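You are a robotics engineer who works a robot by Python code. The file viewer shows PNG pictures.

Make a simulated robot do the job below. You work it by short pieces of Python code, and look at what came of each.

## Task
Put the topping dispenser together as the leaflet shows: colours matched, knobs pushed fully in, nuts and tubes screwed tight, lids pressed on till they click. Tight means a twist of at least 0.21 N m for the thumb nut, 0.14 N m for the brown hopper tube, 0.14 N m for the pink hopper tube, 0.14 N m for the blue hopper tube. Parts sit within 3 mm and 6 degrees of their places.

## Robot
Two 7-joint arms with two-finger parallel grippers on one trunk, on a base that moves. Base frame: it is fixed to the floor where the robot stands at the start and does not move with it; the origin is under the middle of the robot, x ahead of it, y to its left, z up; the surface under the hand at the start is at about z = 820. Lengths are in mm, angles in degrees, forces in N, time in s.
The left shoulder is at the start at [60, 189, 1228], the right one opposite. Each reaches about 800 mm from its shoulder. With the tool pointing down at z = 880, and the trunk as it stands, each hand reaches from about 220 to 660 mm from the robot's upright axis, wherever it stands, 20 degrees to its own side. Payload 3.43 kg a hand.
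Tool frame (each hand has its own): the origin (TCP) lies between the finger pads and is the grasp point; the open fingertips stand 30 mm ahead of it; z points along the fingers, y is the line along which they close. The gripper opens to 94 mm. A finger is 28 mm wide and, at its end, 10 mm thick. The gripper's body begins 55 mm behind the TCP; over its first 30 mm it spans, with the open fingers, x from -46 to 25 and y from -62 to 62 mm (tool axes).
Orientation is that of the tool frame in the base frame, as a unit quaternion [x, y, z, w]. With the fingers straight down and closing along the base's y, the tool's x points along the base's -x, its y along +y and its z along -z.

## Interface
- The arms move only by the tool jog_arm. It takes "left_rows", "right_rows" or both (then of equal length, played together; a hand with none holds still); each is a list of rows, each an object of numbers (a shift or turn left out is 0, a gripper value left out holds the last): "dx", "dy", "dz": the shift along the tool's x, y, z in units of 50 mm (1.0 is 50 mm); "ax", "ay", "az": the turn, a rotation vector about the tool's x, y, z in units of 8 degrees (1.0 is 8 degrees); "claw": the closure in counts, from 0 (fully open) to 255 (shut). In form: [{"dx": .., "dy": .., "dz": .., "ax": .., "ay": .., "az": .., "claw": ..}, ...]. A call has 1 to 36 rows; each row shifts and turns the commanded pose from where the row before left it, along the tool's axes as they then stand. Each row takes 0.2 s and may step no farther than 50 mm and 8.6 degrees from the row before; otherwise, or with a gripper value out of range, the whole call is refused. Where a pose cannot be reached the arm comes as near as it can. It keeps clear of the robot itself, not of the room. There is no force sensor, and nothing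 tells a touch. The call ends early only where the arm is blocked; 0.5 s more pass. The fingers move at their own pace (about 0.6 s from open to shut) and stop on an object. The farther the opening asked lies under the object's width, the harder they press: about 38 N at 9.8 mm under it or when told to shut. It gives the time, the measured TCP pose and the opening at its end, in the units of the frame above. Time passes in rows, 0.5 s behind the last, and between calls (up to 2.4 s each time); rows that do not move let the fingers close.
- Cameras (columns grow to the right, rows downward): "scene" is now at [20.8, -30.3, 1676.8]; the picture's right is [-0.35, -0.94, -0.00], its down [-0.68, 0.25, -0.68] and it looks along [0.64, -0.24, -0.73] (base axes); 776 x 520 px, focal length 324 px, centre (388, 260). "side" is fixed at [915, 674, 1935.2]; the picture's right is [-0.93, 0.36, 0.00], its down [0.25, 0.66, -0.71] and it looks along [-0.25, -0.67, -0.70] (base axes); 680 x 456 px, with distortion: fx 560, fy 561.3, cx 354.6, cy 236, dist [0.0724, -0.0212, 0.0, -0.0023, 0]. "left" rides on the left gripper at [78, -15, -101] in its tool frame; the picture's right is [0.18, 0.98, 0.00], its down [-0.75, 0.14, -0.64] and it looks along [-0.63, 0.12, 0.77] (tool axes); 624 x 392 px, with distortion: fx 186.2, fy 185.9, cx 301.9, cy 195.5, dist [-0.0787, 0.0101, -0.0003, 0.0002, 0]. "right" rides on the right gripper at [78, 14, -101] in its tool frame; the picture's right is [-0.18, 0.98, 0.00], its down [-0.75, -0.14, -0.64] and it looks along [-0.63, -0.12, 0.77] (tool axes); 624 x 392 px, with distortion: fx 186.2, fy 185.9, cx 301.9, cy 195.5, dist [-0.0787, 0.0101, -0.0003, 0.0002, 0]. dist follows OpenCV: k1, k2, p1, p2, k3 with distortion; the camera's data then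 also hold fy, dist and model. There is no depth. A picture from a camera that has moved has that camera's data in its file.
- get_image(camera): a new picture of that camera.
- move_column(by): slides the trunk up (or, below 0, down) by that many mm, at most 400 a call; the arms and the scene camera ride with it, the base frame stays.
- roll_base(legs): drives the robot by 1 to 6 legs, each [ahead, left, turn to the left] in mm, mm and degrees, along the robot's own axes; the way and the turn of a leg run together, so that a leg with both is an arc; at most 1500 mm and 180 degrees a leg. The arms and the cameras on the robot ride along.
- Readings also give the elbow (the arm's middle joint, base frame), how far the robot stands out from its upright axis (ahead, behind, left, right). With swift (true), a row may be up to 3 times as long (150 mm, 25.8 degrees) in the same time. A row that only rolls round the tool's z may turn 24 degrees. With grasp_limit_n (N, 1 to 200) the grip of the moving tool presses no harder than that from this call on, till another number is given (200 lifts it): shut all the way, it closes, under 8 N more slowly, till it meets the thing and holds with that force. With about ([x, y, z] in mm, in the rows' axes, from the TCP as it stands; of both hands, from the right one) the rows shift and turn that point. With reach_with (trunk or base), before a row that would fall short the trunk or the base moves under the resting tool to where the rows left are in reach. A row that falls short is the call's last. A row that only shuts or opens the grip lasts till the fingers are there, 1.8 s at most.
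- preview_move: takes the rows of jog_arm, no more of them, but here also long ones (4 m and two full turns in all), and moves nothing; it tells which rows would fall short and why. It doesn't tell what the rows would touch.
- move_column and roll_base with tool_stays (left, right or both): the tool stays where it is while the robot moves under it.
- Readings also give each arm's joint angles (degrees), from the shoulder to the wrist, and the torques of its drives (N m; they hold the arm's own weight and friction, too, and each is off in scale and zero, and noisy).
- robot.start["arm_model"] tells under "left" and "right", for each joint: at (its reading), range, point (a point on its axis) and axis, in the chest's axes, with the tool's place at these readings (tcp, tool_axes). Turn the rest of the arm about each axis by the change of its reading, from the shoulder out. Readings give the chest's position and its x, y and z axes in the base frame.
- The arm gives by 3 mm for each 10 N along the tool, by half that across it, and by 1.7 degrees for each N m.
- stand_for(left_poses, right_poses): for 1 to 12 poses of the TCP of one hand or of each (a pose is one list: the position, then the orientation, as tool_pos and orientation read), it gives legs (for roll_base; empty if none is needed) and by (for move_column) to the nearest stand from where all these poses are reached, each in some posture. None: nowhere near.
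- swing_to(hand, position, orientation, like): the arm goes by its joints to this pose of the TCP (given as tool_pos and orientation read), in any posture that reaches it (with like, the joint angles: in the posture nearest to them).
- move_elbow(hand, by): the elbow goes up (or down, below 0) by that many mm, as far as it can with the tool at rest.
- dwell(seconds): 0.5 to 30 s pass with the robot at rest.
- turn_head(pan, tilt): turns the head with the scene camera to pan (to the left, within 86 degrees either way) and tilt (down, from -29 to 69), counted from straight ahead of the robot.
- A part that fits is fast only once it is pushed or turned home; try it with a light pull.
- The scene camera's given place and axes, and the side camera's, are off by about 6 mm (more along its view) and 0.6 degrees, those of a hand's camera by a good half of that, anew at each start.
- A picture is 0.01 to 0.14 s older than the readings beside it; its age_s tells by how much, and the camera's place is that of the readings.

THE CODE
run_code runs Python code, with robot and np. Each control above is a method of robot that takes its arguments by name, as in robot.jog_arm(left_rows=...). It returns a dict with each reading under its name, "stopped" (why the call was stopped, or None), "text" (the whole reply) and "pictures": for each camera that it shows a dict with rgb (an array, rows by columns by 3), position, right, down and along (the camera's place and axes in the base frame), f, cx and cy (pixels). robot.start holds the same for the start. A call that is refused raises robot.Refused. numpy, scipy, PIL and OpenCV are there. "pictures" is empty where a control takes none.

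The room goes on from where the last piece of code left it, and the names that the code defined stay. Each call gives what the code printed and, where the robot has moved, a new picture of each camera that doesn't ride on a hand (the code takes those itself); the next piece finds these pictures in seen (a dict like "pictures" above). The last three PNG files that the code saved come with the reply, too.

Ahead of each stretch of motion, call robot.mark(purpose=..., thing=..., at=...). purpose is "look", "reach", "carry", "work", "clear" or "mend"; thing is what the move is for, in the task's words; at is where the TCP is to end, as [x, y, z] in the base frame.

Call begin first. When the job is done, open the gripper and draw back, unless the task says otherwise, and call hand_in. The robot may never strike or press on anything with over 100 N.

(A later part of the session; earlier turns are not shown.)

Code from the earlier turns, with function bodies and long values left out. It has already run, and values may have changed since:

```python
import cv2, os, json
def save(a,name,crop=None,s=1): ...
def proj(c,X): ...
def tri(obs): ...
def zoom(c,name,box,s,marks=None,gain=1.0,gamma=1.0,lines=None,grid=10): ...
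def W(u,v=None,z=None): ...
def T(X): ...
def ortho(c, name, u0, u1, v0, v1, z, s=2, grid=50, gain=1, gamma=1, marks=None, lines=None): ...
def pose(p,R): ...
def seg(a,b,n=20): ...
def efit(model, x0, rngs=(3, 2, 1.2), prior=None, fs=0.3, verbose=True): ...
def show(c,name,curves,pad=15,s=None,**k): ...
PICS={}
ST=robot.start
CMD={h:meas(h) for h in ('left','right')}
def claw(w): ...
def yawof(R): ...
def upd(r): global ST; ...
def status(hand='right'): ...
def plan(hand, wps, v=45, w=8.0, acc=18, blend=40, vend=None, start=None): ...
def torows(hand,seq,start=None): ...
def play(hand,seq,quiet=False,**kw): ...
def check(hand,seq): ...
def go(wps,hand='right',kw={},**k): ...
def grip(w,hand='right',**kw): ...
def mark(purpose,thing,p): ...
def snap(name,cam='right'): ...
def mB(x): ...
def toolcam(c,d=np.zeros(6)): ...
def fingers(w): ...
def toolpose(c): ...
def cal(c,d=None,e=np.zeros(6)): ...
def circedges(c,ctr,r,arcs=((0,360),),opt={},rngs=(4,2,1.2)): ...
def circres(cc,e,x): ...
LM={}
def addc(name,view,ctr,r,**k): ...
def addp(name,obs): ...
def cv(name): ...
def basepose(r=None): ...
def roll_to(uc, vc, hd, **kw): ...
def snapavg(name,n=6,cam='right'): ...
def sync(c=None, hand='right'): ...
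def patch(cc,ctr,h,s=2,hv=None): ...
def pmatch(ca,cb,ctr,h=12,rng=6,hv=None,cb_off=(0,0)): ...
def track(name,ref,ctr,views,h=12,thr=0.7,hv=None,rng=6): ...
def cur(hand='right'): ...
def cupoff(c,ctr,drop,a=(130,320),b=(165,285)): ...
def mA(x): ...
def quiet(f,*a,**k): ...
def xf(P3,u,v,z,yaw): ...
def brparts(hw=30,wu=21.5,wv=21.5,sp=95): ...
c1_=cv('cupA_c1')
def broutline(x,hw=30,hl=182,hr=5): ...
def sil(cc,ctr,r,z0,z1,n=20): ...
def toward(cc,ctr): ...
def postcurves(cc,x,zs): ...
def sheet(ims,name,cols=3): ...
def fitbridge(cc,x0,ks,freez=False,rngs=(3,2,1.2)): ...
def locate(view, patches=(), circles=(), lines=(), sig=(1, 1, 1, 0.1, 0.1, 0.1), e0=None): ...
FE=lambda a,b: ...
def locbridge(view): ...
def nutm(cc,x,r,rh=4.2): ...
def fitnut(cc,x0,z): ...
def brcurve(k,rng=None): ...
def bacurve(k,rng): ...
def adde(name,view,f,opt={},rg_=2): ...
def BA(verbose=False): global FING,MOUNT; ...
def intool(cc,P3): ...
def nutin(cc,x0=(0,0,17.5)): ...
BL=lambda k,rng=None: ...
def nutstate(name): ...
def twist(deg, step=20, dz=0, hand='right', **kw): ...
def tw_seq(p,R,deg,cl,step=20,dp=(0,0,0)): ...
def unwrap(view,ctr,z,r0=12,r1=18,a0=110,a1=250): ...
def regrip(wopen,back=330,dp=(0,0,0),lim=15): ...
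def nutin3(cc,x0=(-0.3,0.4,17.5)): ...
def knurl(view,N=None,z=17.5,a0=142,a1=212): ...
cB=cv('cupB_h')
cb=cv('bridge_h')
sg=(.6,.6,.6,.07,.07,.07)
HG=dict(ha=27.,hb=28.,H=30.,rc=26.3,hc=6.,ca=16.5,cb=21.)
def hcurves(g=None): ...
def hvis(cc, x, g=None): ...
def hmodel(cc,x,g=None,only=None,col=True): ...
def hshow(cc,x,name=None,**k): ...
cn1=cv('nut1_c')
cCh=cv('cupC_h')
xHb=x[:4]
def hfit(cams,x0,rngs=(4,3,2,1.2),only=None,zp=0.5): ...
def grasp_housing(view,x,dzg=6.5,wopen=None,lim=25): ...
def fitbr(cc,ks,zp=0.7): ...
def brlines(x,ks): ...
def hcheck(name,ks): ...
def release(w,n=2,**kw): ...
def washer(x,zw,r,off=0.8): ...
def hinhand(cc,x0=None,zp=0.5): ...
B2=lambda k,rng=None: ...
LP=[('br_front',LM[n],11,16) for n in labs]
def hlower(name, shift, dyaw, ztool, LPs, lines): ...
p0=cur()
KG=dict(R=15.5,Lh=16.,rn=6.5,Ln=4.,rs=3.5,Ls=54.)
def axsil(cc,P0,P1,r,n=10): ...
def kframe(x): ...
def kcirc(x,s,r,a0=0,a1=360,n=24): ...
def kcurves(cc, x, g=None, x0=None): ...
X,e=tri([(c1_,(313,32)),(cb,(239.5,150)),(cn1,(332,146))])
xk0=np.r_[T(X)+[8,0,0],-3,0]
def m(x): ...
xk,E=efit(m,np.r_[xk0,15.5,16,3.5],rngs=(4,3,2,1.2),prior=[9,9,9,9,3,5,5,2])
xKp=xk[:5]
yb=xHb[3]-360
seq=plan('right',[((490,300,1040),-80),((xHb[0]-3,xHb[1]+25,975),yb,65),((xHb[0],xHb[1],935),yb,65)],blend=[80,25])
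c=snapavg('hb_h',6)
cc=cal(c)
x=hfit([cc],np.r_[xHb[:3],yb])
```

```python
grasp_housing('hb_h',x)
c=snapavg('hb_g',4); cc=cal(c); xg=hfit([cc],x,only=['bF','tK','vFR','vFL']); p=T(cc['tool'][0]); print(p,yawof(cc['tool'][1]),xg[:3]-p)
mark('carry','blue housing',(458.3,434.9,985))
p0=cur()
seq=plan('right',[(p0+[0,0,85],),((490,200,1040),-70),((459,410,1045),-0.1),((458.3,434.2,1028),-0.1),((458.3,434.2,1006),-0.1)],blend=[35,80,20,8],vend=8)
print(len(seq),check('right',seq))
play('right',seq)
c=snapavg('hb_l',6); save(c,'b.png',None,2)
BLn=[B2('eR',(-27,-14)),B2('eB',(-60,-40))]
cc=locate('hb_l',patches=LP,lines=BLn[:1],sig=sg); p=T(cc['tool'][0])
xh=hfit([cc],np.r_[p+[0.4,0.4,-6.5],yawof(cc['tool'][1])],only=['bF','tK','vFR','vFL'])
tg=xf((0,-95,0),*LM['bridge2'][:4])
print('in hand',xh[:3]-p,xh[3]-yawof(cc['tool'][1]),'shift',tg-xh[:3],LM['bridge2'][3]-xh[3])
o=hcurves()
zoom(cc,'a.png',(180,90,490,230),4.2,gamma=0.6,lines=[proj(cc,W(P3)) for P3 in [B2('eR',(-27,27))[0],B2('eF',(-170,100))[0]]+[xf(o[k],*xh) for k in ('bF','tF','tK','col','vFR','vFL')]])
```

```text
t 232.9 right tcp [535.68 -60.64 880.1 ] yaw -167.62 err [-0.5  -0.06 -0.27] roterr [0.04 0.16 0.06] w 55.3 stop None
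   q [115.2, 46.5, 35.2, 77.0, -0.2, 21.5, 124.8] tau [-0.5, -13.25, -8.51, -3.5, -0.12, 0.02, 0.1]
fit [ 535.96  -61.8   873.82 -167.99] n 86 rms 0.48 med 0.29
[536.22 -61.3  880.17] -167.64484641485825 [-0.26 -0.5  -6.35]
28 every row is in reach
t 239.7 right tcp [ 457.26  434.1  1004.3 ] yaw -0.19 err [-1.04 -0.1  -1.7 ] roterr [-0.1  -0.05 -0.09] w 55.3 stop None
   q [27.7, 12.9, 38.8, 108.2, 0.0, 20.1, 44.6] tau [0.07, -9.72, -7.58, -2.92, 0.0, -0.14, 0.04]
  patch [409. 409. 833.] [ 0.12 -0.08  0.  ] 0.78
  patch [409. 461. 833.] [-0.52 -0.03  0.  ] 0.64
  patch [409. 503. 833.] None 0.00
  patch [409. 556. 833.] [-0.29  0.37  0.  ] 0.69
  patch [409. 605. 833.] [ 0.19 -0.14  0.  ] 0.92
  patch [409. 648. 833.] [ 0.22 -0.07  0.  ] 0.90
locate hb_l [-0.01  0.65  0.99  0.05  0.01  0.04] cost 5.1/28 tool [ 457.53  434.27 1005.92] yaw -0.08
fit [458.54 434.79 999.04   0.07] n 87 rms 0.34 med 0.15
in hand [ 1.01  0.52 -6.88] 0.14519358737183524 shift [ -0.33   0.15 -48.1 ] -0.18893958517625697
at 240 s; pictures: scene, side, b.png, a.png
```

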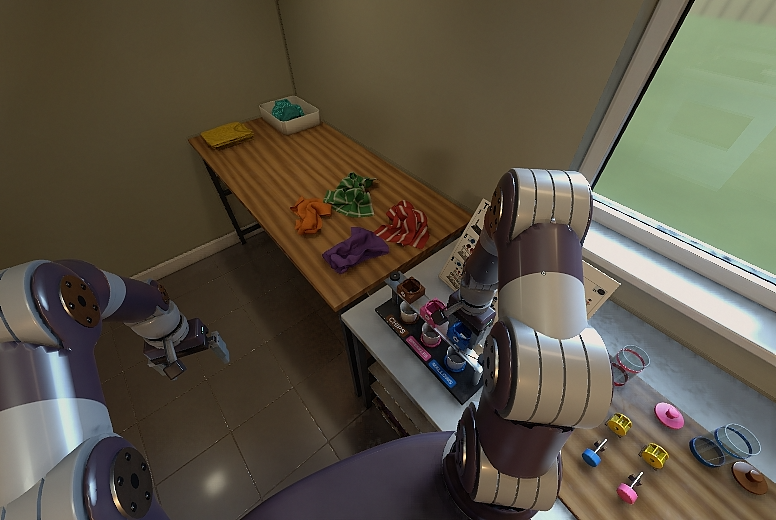

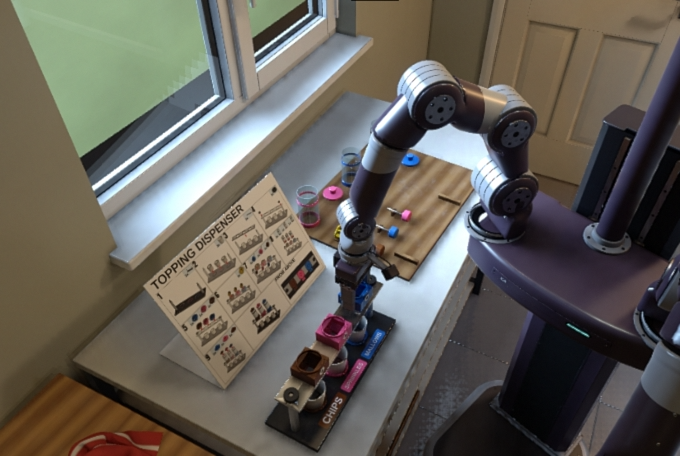

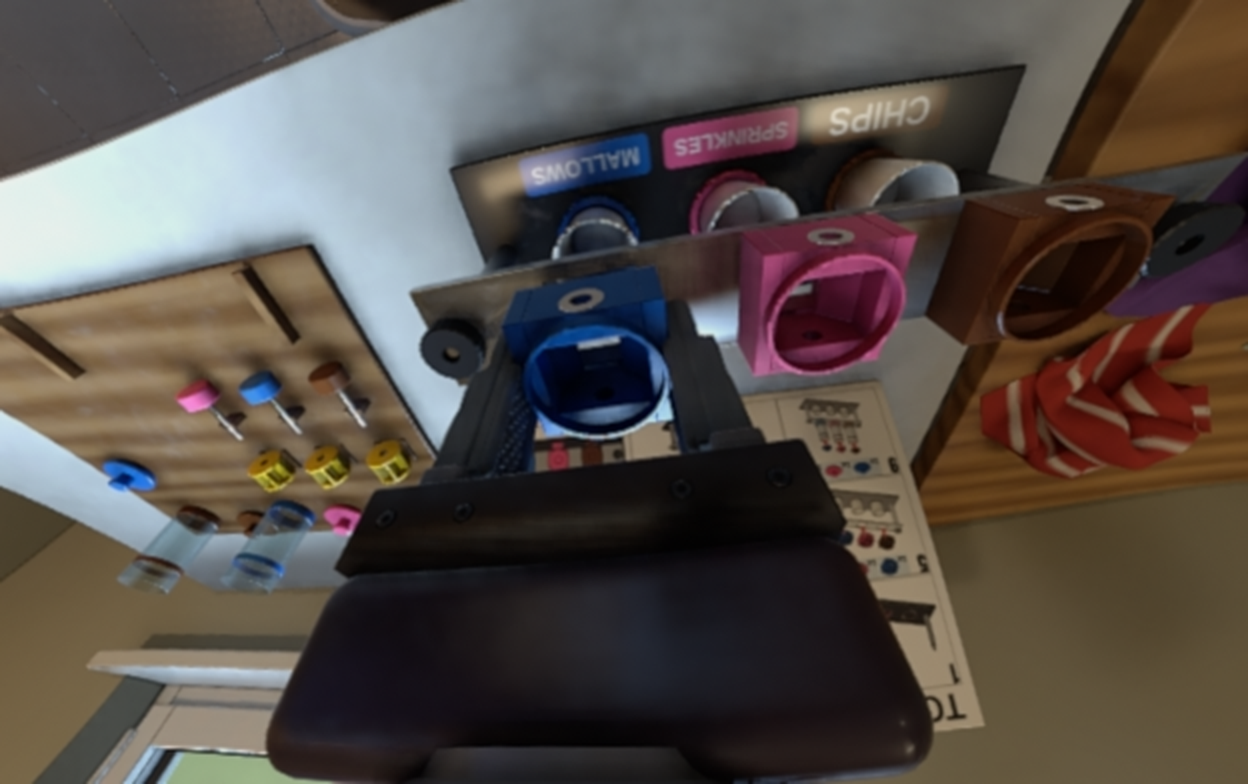

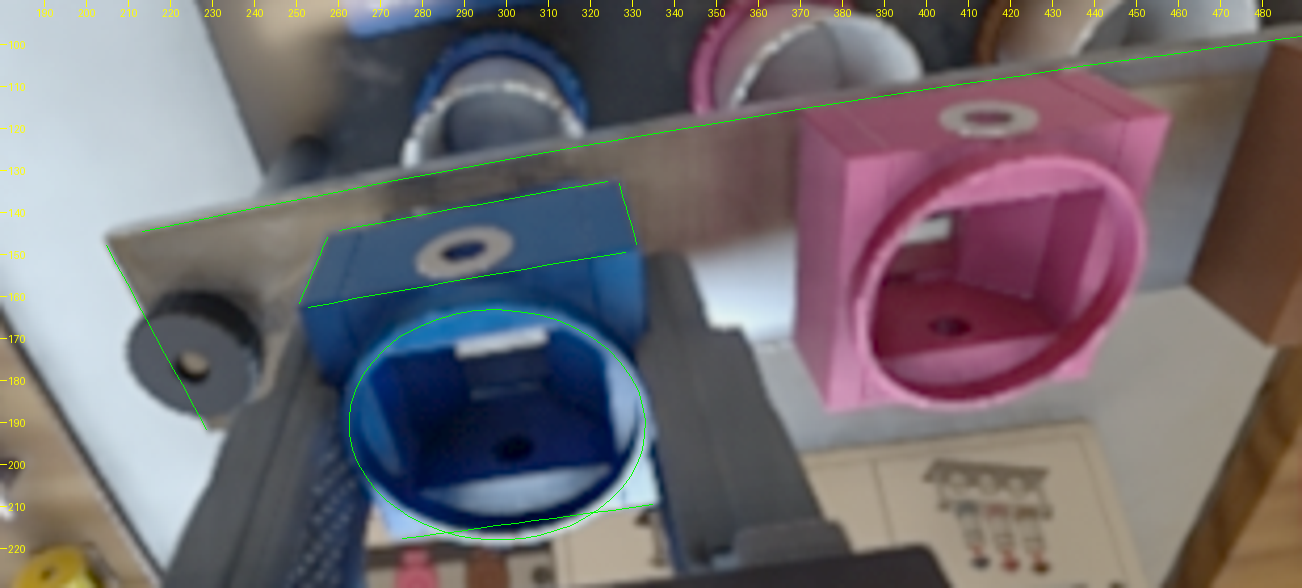

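```python
mark('work','blue housing',(458.3,434.9,985))
hlower('hb_',(-0.3,0.15),0,1005.6,[LP[i] for i in (0,3,4,5)],BLn[:1])
# wheel model
WGm=dict(R=20.,L=30.)
def wcurves(cc,x,g=None,x0=None):
    # x: centre, yaw of the axle
    g=g or WGm; x5=np.r_[x[:4],0]; x0=x if x0 is None else x0; a,b,c_=kframe(np.r_[x0[:4],0]); d=T(cc['position'])-x0[:3]; an=np.degrees(np.arctan2(d@c_,d@b)); s=d@a; h=g['L']/2; o={}
    o['f']=kcirc(x5,-h,g['R'],an-75,an+75,16) if s>-h else kcirc(x5,-h,g['R'],an+105,an+255,16)
    o['k']=kcirc(x5,h,g['R'],an-75,an+75,16) if s<h else kcirc(x5,h,g['R'],an+105,an+255,16)
    return o
yel=dict(chan=(0.6,0.6,-1.2))
xW0=np.array([637,0.5,851.5,-3.])
for nm,obs in {'w1hole':[(c1_,(210.3,45)),(cB,(508.8,185.7)),(cb,(160.5,166))]}.items():
    X,e=tri(obs); print(nm,T(X),e)
def m(x):
    g=dict(R=x[4],L=x[5]); return [(cc,P3,yel) for cc in (c1_,cb,cCh,cn1,cB) for P3 in wcurves(cc,x[:4],g,xW0).values()]
xw,E=efit(m,np.r_[xW0,20,30],rngs=(4,3,2,1.2))
WGm.update(R=xw[4],L=xw[5])
sheet([show(cc,None,list(wcurves(cc,xw[:4]).values()),pad=10,s=7,gamma=0.8) for cc in (c1_,cb,cCh,cn1,cB)],'b.png',3)
```

```text
t 240.7 right tcp [458.2  434.87 994.9 ] yaw -0.19 err [0.2  0.52 0.5 ] roterr [-0.05  0.1  -0.09] w 55.3 stop None
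   q [27.6, 14.6, 39.7, 107.3, -0.1, 18.5, 44.8] tau [-0.3, -9.75, -7.67, -2.96, -0.05, -0.15, 0.07]
  patch [409. 409. 833.] [ 0.09 -0.08  0.  ] 0.75
  patch [409. 556. 833.] [-0.39  0.35  0.  ] 0.65
  patch [409. 605. 833.] [ 0.11 -0.09  0.  ] 0.90
  patch [409. 648. 833.] [ 0.11 -0.01  0.  ] 0.91
locate hb_1 [-0.5  -0.37 -0.05 -0.01  0.01  0.02] cost 2.5/26 tool [457.43 434.56 994.92] yaw -0.07
t 241.7 right tcp [457.49 433.9  986.2 ] yaw -0.19 err [-0.51 -0.45  3.72] roterr [-0.06 -0.15 -0.09] w 55.3 stop None
   q [27.5, 16.0, 40.5, 106.5, -0.5, 16.9, 45.3] tau [-0.53, -6.51, -5.48, -2.32, 0.12, -0.24, 0.02]
  patch [409. 409. 833.] [-0.07 -0.03  0.  ] 0.69
  patch [409. 556. 833.] [-0.35  0.51  0.  ] 0.58
  patch [409. 605. 833.] [ 0.08 -0.02  0.  ] 0.89
  patch [409. 648. 833.] [0.03 0.06 0.  ] 0.92
locate hb_2 [-0.57 -0.06 -0.13 -0.01  0.01  0.03] cost 0.9/24 tool [456.87 434.46 985.71] yaw -0.13
w1hole [621.11   0.31 849.86] [0.31, 0.36, 0.31]
fit [636.4   -0.27 850.18  -4.63  17.99  30.61] n 154 rms 0.52 med 0.30
at 242 s; pictures: scene, side, a.png, b.png
```

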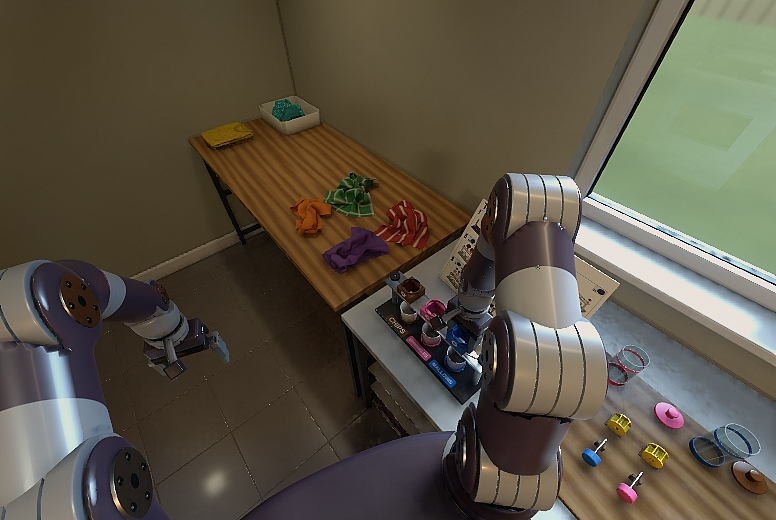

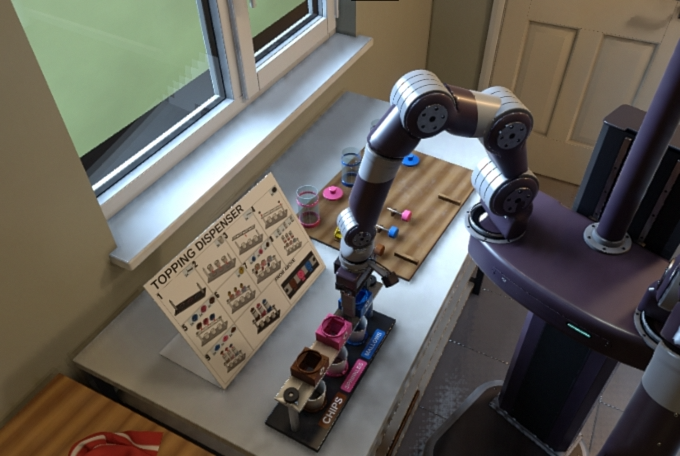

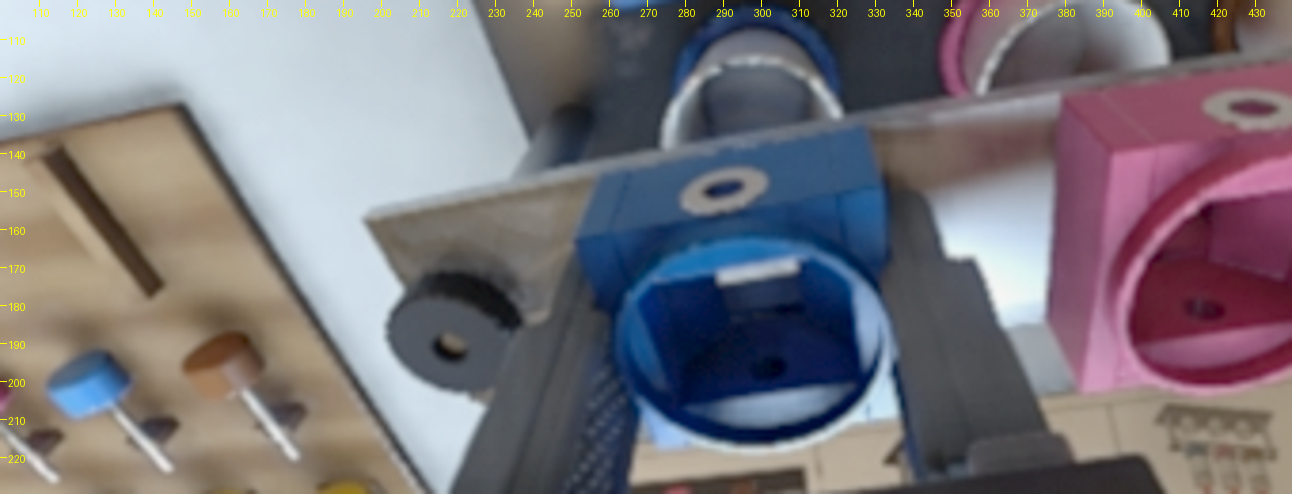

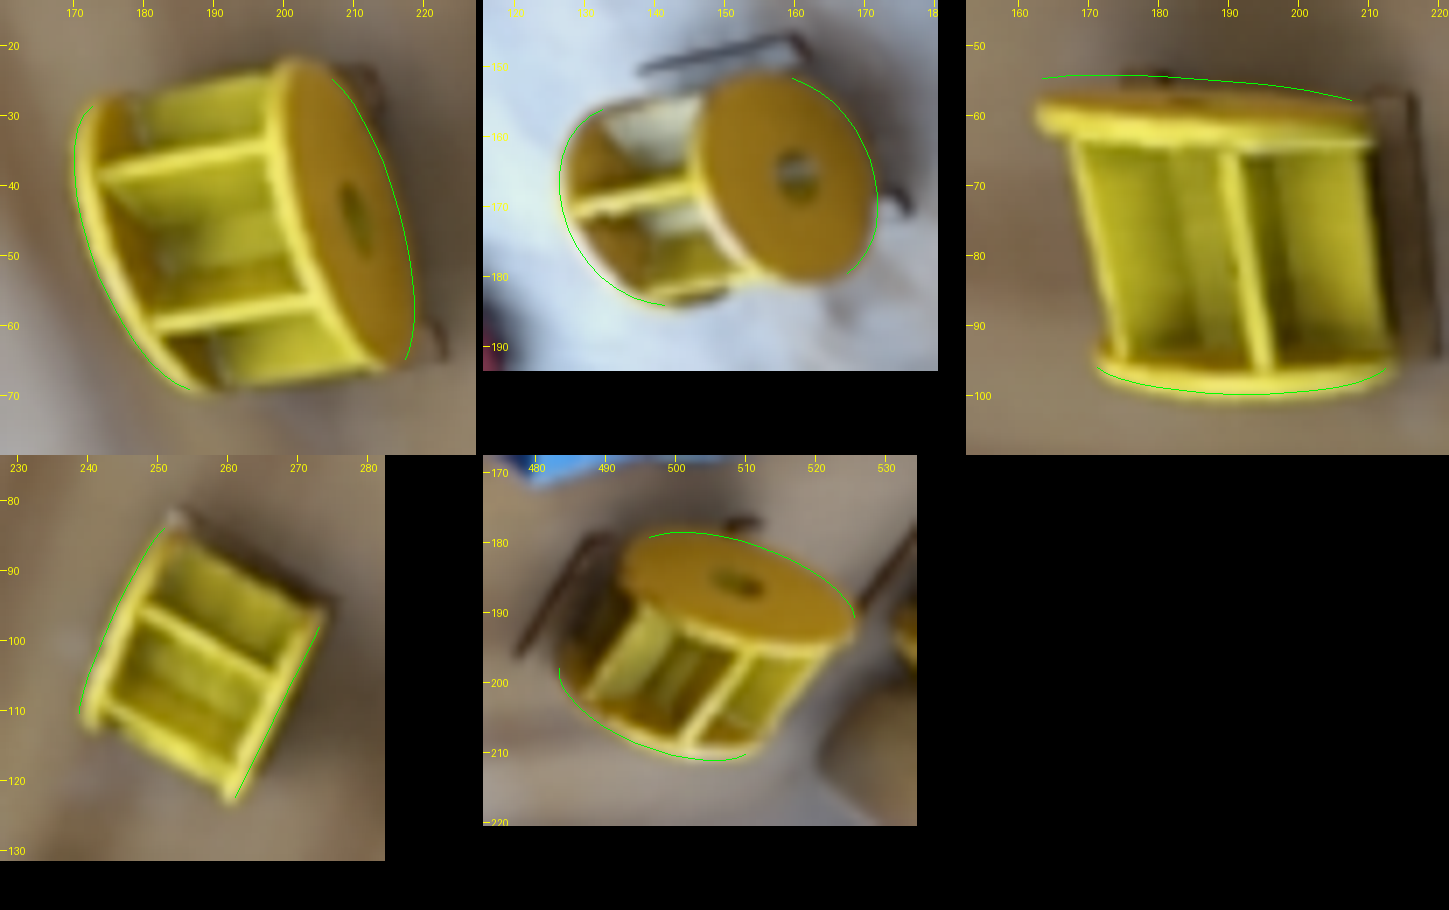

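```python
mark('clear','blue housing',(458,434,1040))
p0=cur(); R=CMD['right'][1]
play('right',[(W(p0+[0,0,2.5]),R,claw(68))]*2,quiet=True)
go([(p0+[0,0,62],)],vend=25)
c=snapavg('hb_done',6); save(c,'a.png',None,2)
xW=[np.array([636.4,-0.3,850,-3.])]
for g0 in ((640.3,79.6,850,-3),(644,159.5,850,-3)):
    g0=np.array(g0,float)
    def m(x): return [(cc,P3,yel) for cc in (cCh,cn1) for P3 in wcurves(cc,np.r_[x[0],x[1],850,x[2]],None,g0).values()]
    x,E=efit(m,g0[[0,1,3]],rngs=(4,3,2,1.2)); xW.append(np.r_[x[0],x[1],850,x[2]])
w=xW[2]
mark('reach','paddle wheel',(w[0],w[1],888))
seq=plan('right',[((540,270,1030),50,50),((w[0]-5,w[1]+5,970),87,46),((w[0],w[1],930),87,46)],blend=[60,20])
print(len(seq),check('right',seq))
play('right',seq)
c=snapavg('w3_h',6); cc=cal(c)
zoom(c,'b.png',(230,70,370,210),7,gamma=0.8,lines=[proj(cc,W(P3)) for P3 in wcurves(cc,w).values()])
```

```text
t 243.5 right tcp [ 457.31  434.31 1045.  ] yaw -0.08 err [-0.69 -0.04  0.52] roterr [0.16 0.2  0.02] w 68.0 stop None
   q [27.9, 7.8, 35.4, 110.3, 0.7, 26.4, 43.8] tau [0.15, -8.4, -7.93, -3.72, -0.05, -0.03, 0.04]
fit [641.12  80.78  -1.77] n 62 rms 0.53 med 0.44
fit [645.42 161.1   -1.99] n 59 rms 0.46 med 0.37
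14 every row is in reach
t 246.8 right tcp [646.24 161.38 930.  ] yaw 86.91 err [0.82 0.28 0.  ] roterr [ 0.07  0.47 -0.09] w 46.2 stop None
   q [80.2, 39.6, 33.0, 81.5, 0.0, 26.3, -94.9] tau [-0.52, -12.71, -8.39, -3.72, -0.15, -0.14, 0.11]
at 247 s; pictures: scene, side, a.png, b.png
```

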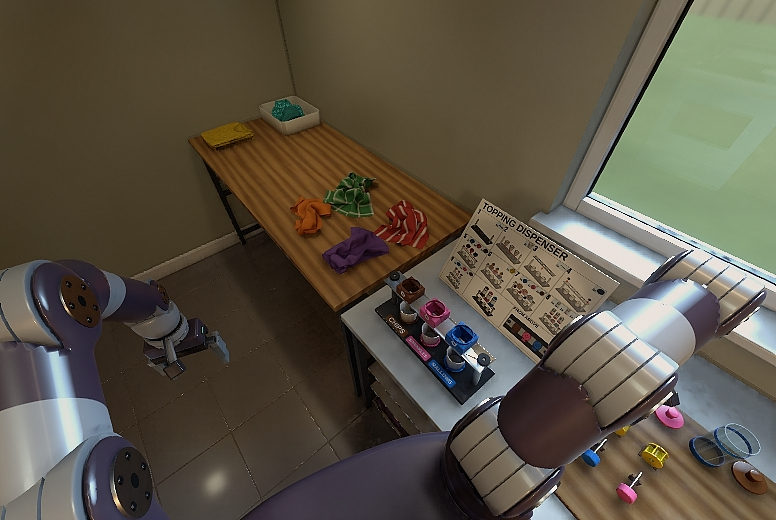

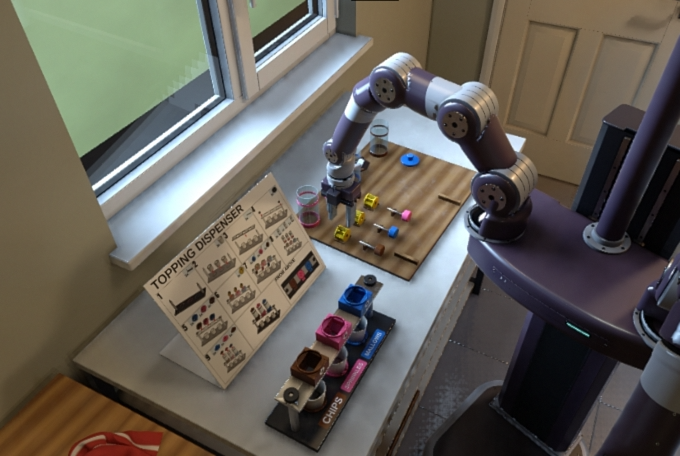

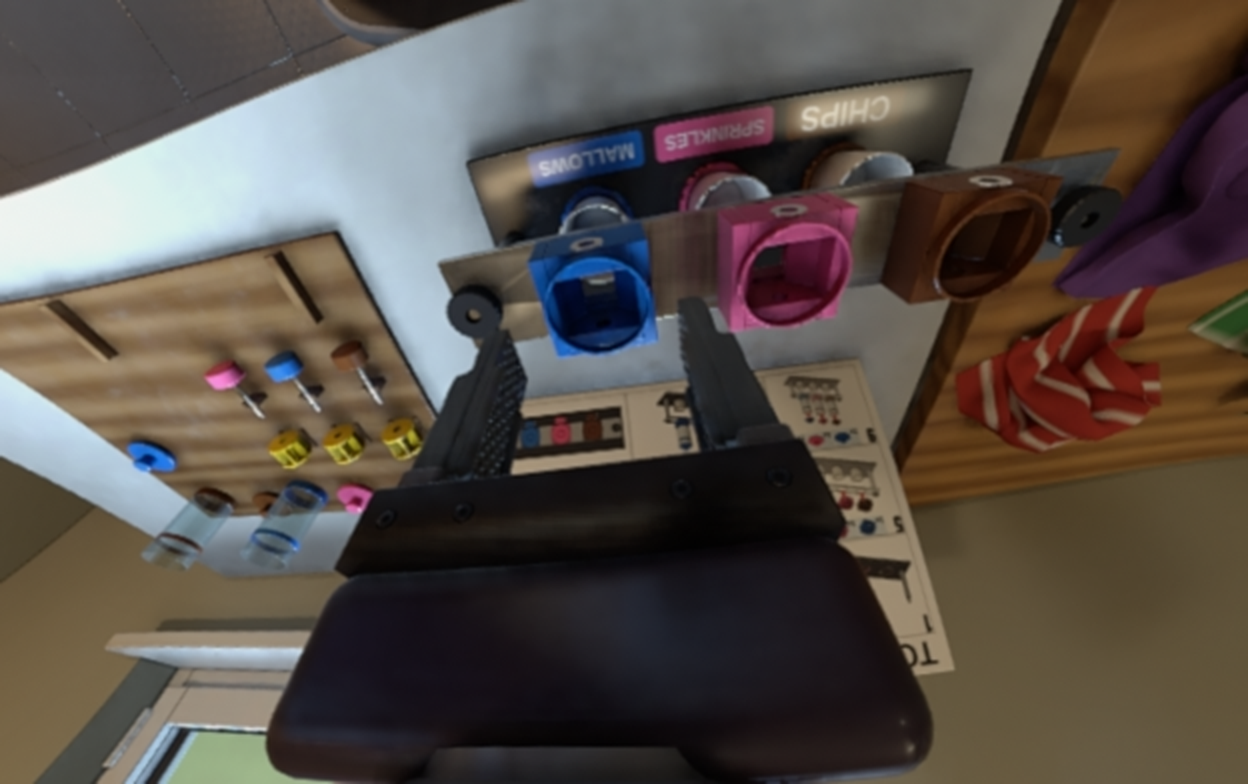

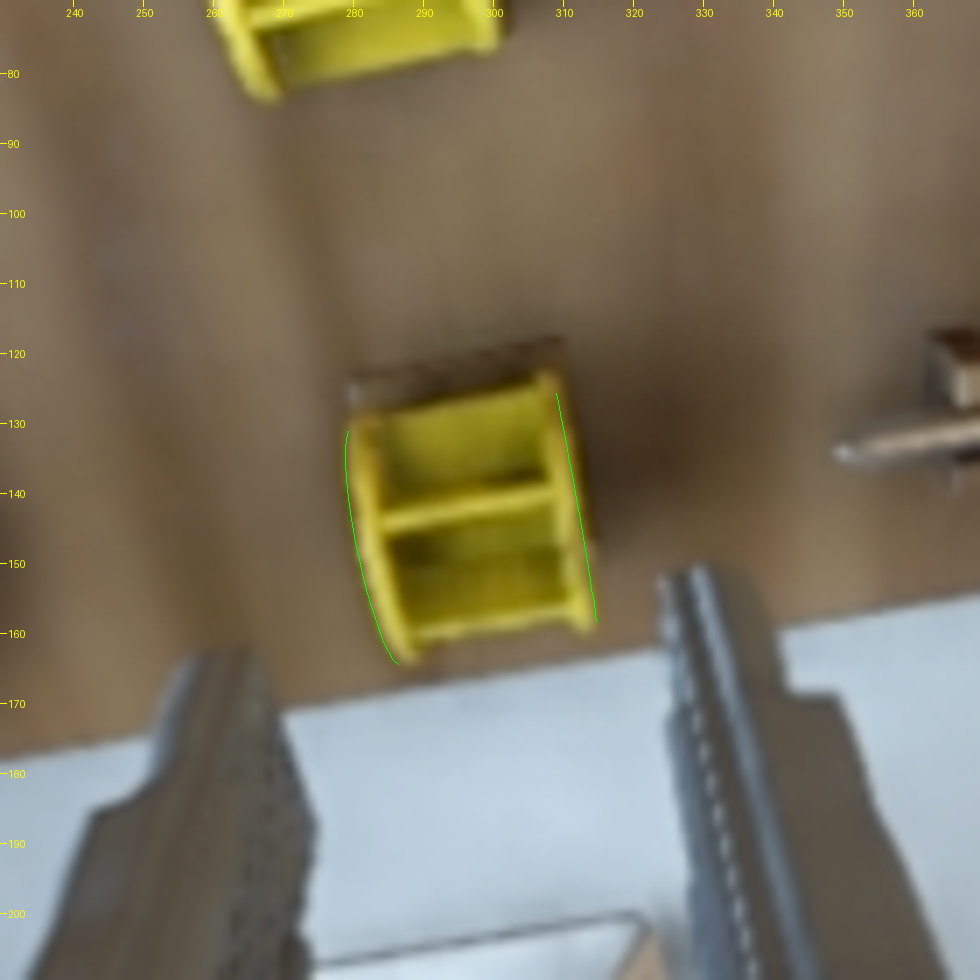

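```python
def wfit(cc,x0,parts='fkab',rngs=(3,2,1.2)):
    x0=np.array(x0,float)
    def cur_(x):
        xx=np.r_[x[0],x[1],x0[2],x[2]]; o=wcurves(cc,xx,None,x0); a,b,c_=kframe(np.r_[xx,0])
        o['a'],o['b']=axsil(cc,xx[:3]-a*14.6,xx[:3]-a*13,18,3); o['a2'],o['b2']=axsil(cc,xx[:3]+a*13,xx[:3]+a*14.6,18,3)
        return [P3 for k,P3 in o.items() if k[0] in parts]
    x,E=efit(lambda x:[(cc,P3,yel) for P3 in cur_(x)],x0[[0,1,3]],rngs=rngs,prior=[9,9,2])
    return np.r_[x[0],x[1],x0[2],x[2]],cur_(x)
WGm.update(R=18,L=30.2)
cc=cv('w3_h'); x,cs=wfit(cc,xW[2]); p=T(cc['tool'][0]); print(p,yawof(cc['tool'][1]))
def grasp_wheel(view,x):
    cc=cv(view); p=T(cc['tool'][0]); d=np.r_[x[:2]-p[:2],887.5-p[2]]; p0=cur()
    yw=yawof(CMD['right'][1])+(87.3-yawof(cc['tool'][1]))
    seq=plan('right',[(p0+d+[0,0,20],yw,44),(p0+d,yw,44)],blend=8,vend=8)
    play('right',seq+[(seq[-1][0],seq[-1][1],255)],grasp_limit_n=14)
grasp_wheel('w3_h',x)
c=snapavg('w3_g',4); cc=cal(c); print(T(cc['tool'][0]))
zoom(c,'a.png',(255,120,345,210),9,gamma=0.8)
```

```text
fit [644.81 159.78  -3.08] n 47 rms 0.28 med 0.11
[645.76 161.81 929.65] 86.87380746228712
t 250.2 right tcp [643.77 159.29 886.8 ] yaw 87.27 err [-0.7   0.23 -1.05] roterr [-0.04  0.51 -0.15] w 30.1 stop None
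   q [80.4, 46.1, 34.1, 77.6, -0.2, 22.5, -95.4] tau [-0.59, -13.69, -7.85, -2.79, -0.13, -0.08, 0.1]
[642.98 158.97 886.82]
at 250 s; pictures: scene, side, a.png
```

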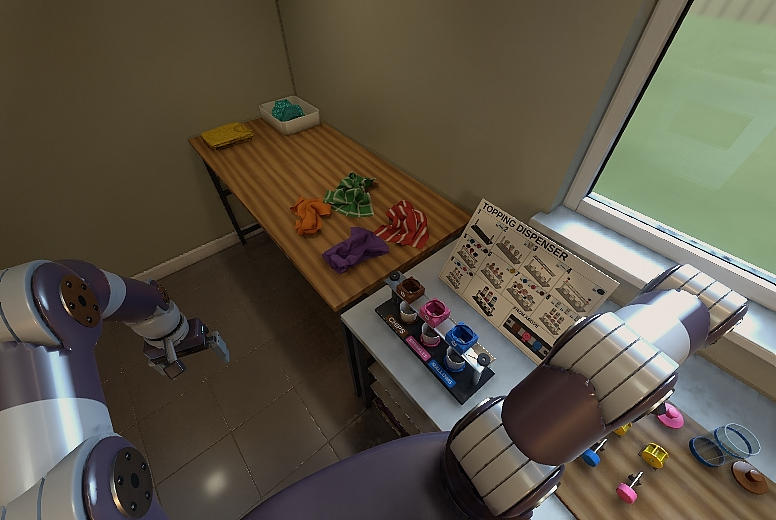

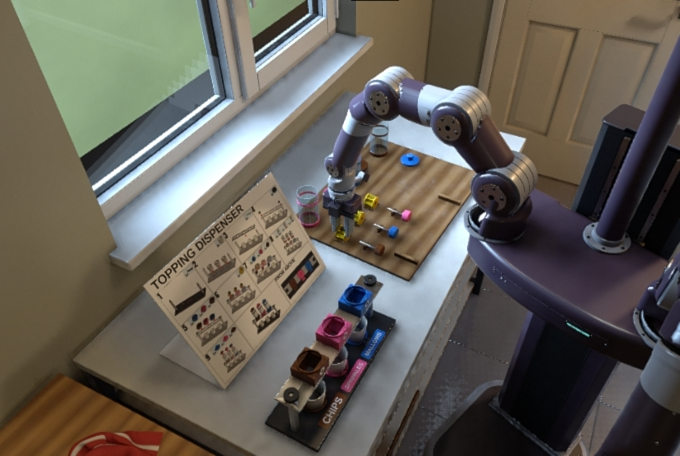

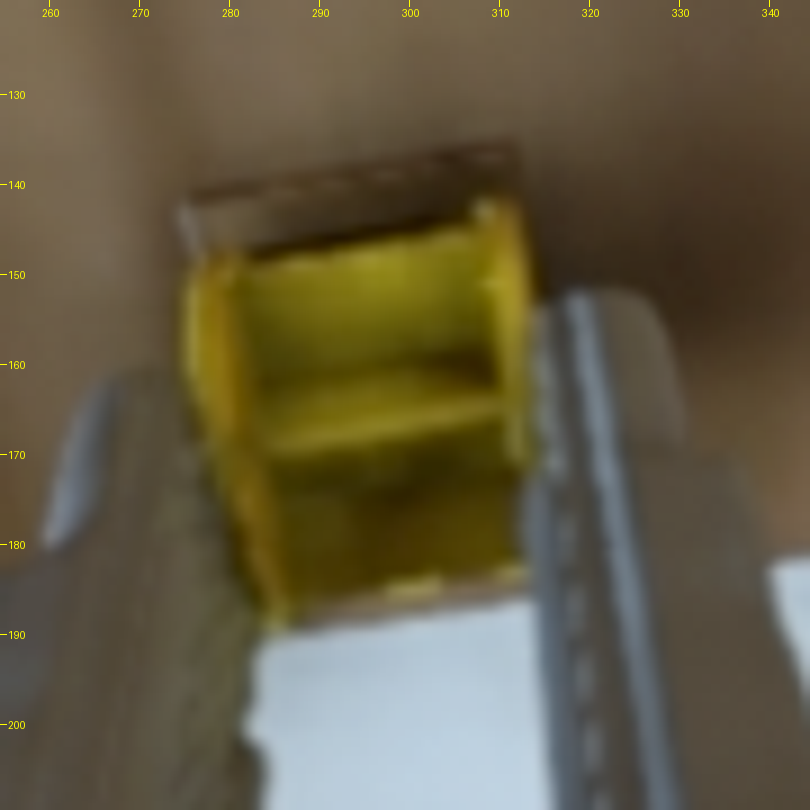

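```python
for v in ('hb_done','hr_done'): quiet(locate,v,patches=LP,sig=sg)
HP={}
HP['blue']=hfit([cv('hb_done')],[458.2,434.9,979.5,-0.1],only=['vFR','vFL','tK','tL','tR'])
HP['pink']=hfit([cv('hp_done'),cv('hb_done'),cv('hb_l'),cv('hr_l')],[458.4,529.9,979.5,-0.1],only=['vFR','vFL','vKR','vKL','tK','tL','tR'])
HP['brown']=hfit([cv('hr_done'),cv('hb_done')],[458.6,624.9,979.5,-0.1],only=['vFR','vFL','vKR','vKL','tK','tL','tR'])
mark('carry','paddle wheel',(458.6,624.9,1017))
p0=cur()
seq=plan('right',[(p0+[0,0,70],),((540,300,1062),89),((462,590,1065),89.9),((458.6,624,1058),89.9),((458.6,624,1046),89.9)],blend=[35,80,20,5],vend=8)
print(len(seq),check('right',seq))
play('right',seq)
c=snapavg('w3_l',6); save(c,'b.png',None,2); cc=cal(c)
x=hfit([cc],HP['brown'],only=['vFR','vKR','bR','tF','tK','tL']); p=T(cc['tool'][0]); xw_,cs=wfit(cc,np.r_[p[:2],p[2]-36.8,0],'fka'); print(p)
o=hcurves()
zoom(cc,'a.png',(240,90,360,210),8,gamma=0.6,lines=[proj(cc,W(P3)) for P3 in cs+[xf(o[k],*x) for k in ('tF','tK','tR','tL','col','cF','cK','cR','bR')]])
```

```text
fit [457.83 434.92 979.01  -0.34] n 87 rms 0.27 med 0.18
fit [458.46 529.87 979.25  -0.59] n 302 rms 0.37 med 0.22
fit [458.56 625.53 979.01  -0.22] n 156 rms 0.40 med 0.20
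18 every row is in reach
t 255.0 right tcp [ 457.23  624.37 1045.9 ] yaw 90.06 err [-1.37  0.37 -0.1 ] roterr [-0.07  0.15  0.16] w 30.1 stop None
   q [10.8, 34.4, 22.8, 76.9, 0.2, 45.9, -28.8] tau [-0.08, -13.89, -9.52, -4.66, -0.05, -0.11, 0.03]
fit [457.67 624.53 979.02  -0.53] n 62 rms 0.44 med 0.22
fit [457.55 623.48  -2.56] n 36 rms 0.58 med 0.26
[ 457.49  623.85 1045.72]
at 255 s; pictures: scene, side, b.png, a.png
```

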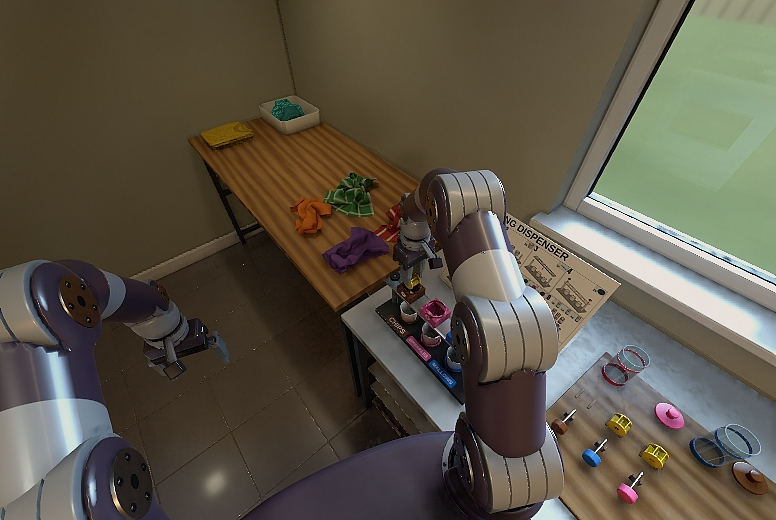

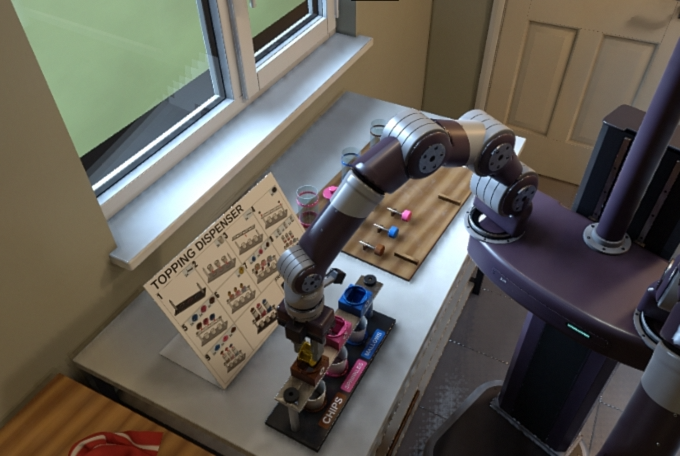

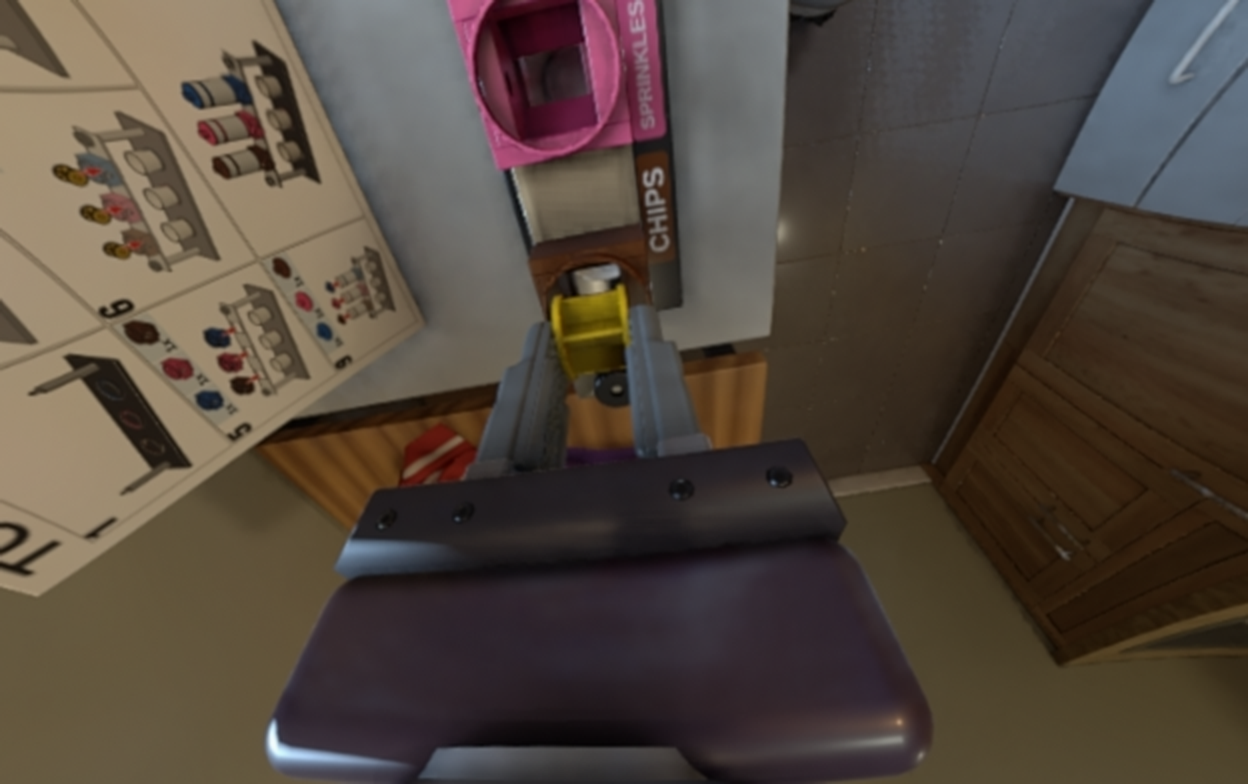

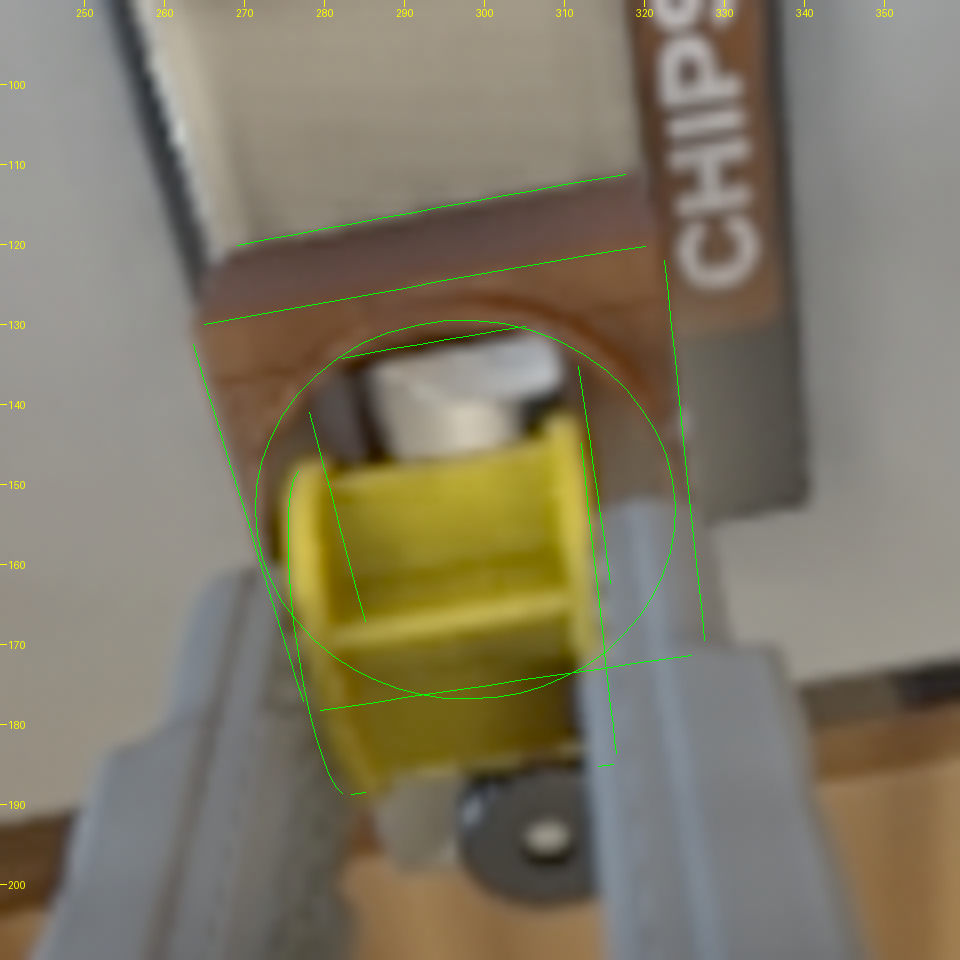

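```python
xp_=hfit([cc],HP['pink'],only=['vFL','vKL','tF','tK','tL'])
ortho(cc,'a.png',420,497,490,570,979,12,grid=10,gamma=0.7,lines=[xf(o[k],*xp_) for k in ('tF','tK','tR','tL','cF','cK','cR','cL')])
def m(y):
    g=dict(HG,ca=y[0]); oo=hcurves(g); return [(cc,xf(oo[k]+[y[1],0,0],*xp_),{}) for k in ('cF','cK')]
efit(m,[16.5,0],rngs=(2,1.2))
```

```text
fit [457.55 529.13 977.83  -0.7 ] n 56 rms 0.29 med 0.15
fit [15.85  0.18] n 20 rms 0.22 med 0.15
at 255 s; pictures: a.png
```

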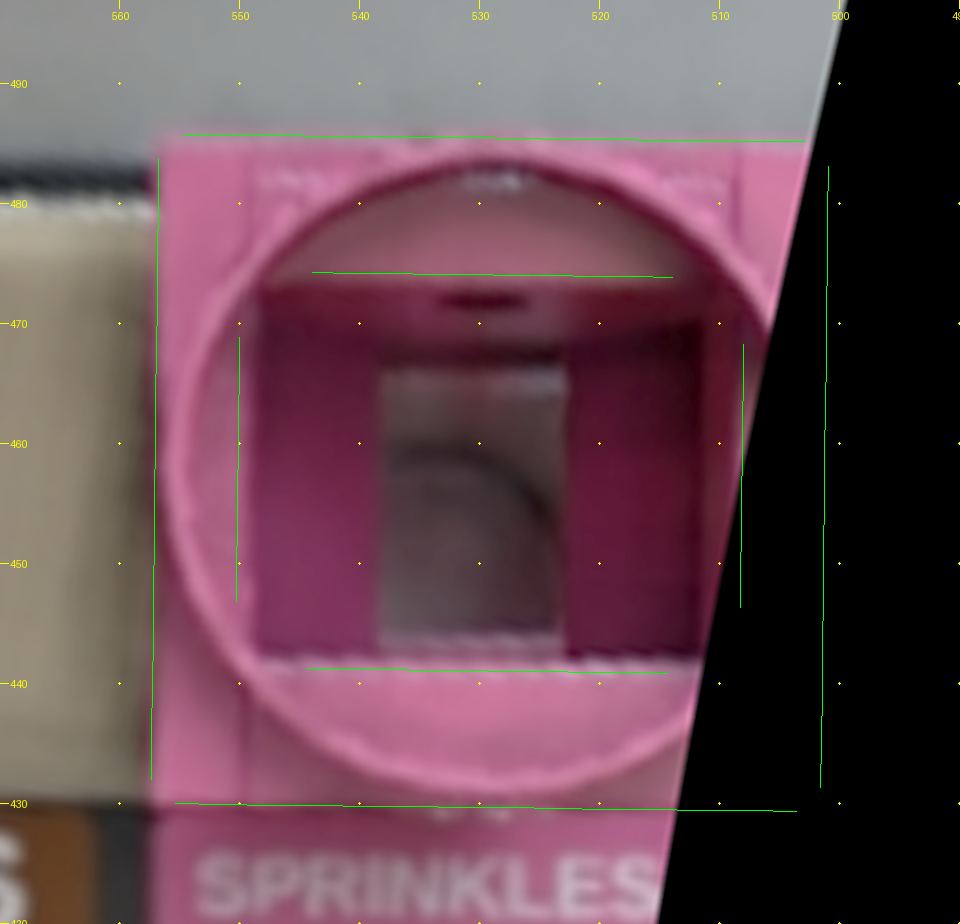

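```python
HG.update(ca=15.9,cb=20)
def wcheck(name,col,only):
    c=snapavg(name,4); cc=cal(c); p=T(cc['tool'][0])
    x=quiet(hfit,[cc],HP[col],only=only); xw_,cs=quiet(wfit,cc,np.r_[p[:2],p[2]-36.8,0],'fka')
    print('tool',p,'yaw %.2f'%yawof(cc['tool'][1]),'housing',x,'wheel-tool',xw_[:2]-p[:2],'housing-tool',x[:3]-p)
    o=hcurves(); return zoom(cc,None,(240,100,360,210),5,gamma=0.6,lines=[proj(cc,W(xf(o[k],*x))) for k in ('tF','tK','tR','cF','cK','bR')]),x,p
p0=cur(); s=np.array([0.55,0.9,0]); yw=yawof(CMD['right'][1])-0.45
go([(p0+s+[0,0,-6],yw),(p0+s+[0,0,-16],yw)],acc=5,vend=3,blend=2)
onl=['vFR','vKR','bR']
i1,x,p=wcheck('w3_1','brown',onl); i1.save('a.png')
```

```text
t 256.2 right tcp [ 457.8   625.33 1029.4 ] yaw 89.70 err [-1.35  0.43 -0.6 ] roterr [-0.28  0.23  0.25] w 30.1 stop None
   q [10.7, 36.4, 23.4, 76.0, 0.2, 44.3, -28.3] tau [-0.59, -13.67, -9.59, -5.02, -0.09, -0.14, 0.1]
tool [ 458.    625.64 1029.61] yaw 89.71 housing [456.05 623.64 982.75  -0.59] wheel-tool [-0.38 -3.17] housing-tool [ -1.95  -2.   -46.85]
at 256 s; pictures: scene, side, a.png
```

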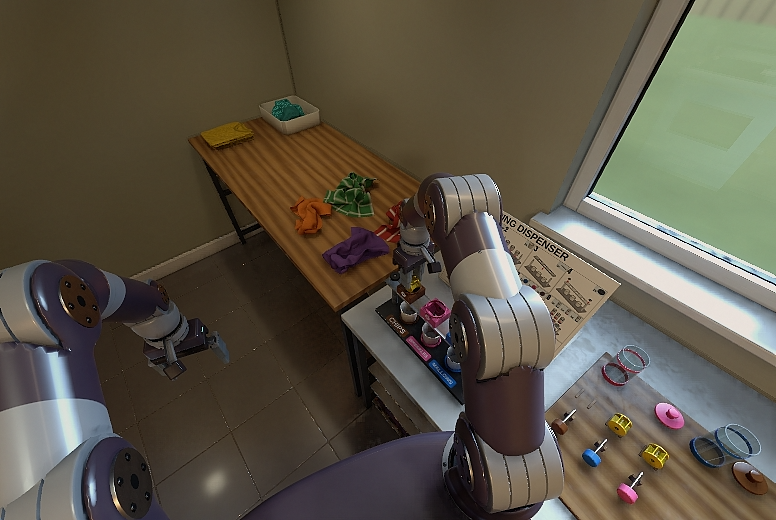

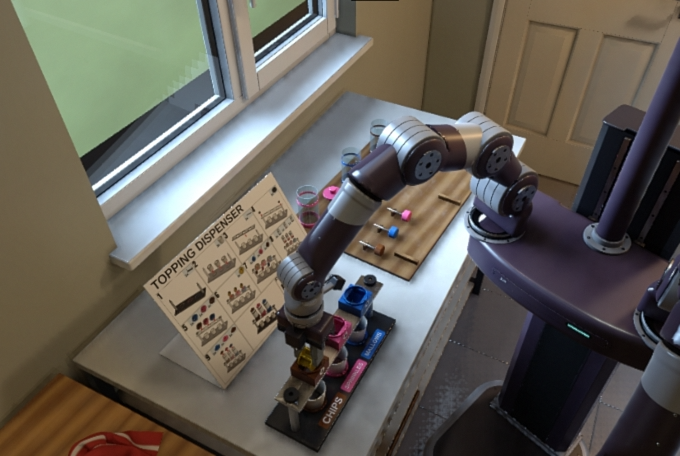

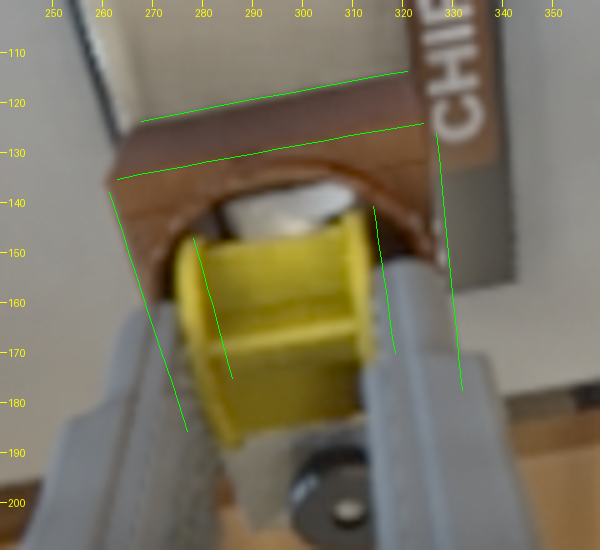

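```python
def wdiff(a,b):
    A=PICS[a]['rgb'][138:192,270:316].astype(np.float32); B=PICS[b]['rgb'][138:192,270:316].astype(np.float32)
    f=lambda im:np.clip((im[...,0]+im[...,1])/2-im[...,2],0,None)/(im.mean(2)+30)
    (dx,dy),r=cv2.phaseCorrelate(f(A).astype(np.float64),f(B).astype(np.float64)); return round(dx,2),round(dy,2),round(r,2)
go([(cur()+[0,0,1017.2-1029.6],)],acc=5,vend=3)
c=snapavg('w3_2',4); print(T(cal(c)['tool'][0]),wdiff('w3_l','w3_1'),wdiff('w3_l','w3_2'))
sheet([zoom(PICS[v],None,(250,115,345,205),6,gamma=0.6) for v in ('w3_l','w3_2')],'a.png')
```

```text
t 257.1 right tcp [ 458.26  625.86 1016.4 ] yaw 89.70 err [-0.89  0.96 -1.2 ] roterr [-0.28  0.23  0.25] w 30.1 stop None
   q [10.7, 37.5, 24.0, 75.7, 0.2, 42.9, -28.3] tau [0.04, -14.06, -9.39, -4.52, -0.04, -0.15, 0.03]
[ 458.52  625.87 1017.07] (0.13, 0.28, 0.8) (0.36, 0.34, 0.64)
at 257 s; pictures: scene, side, a.png
```

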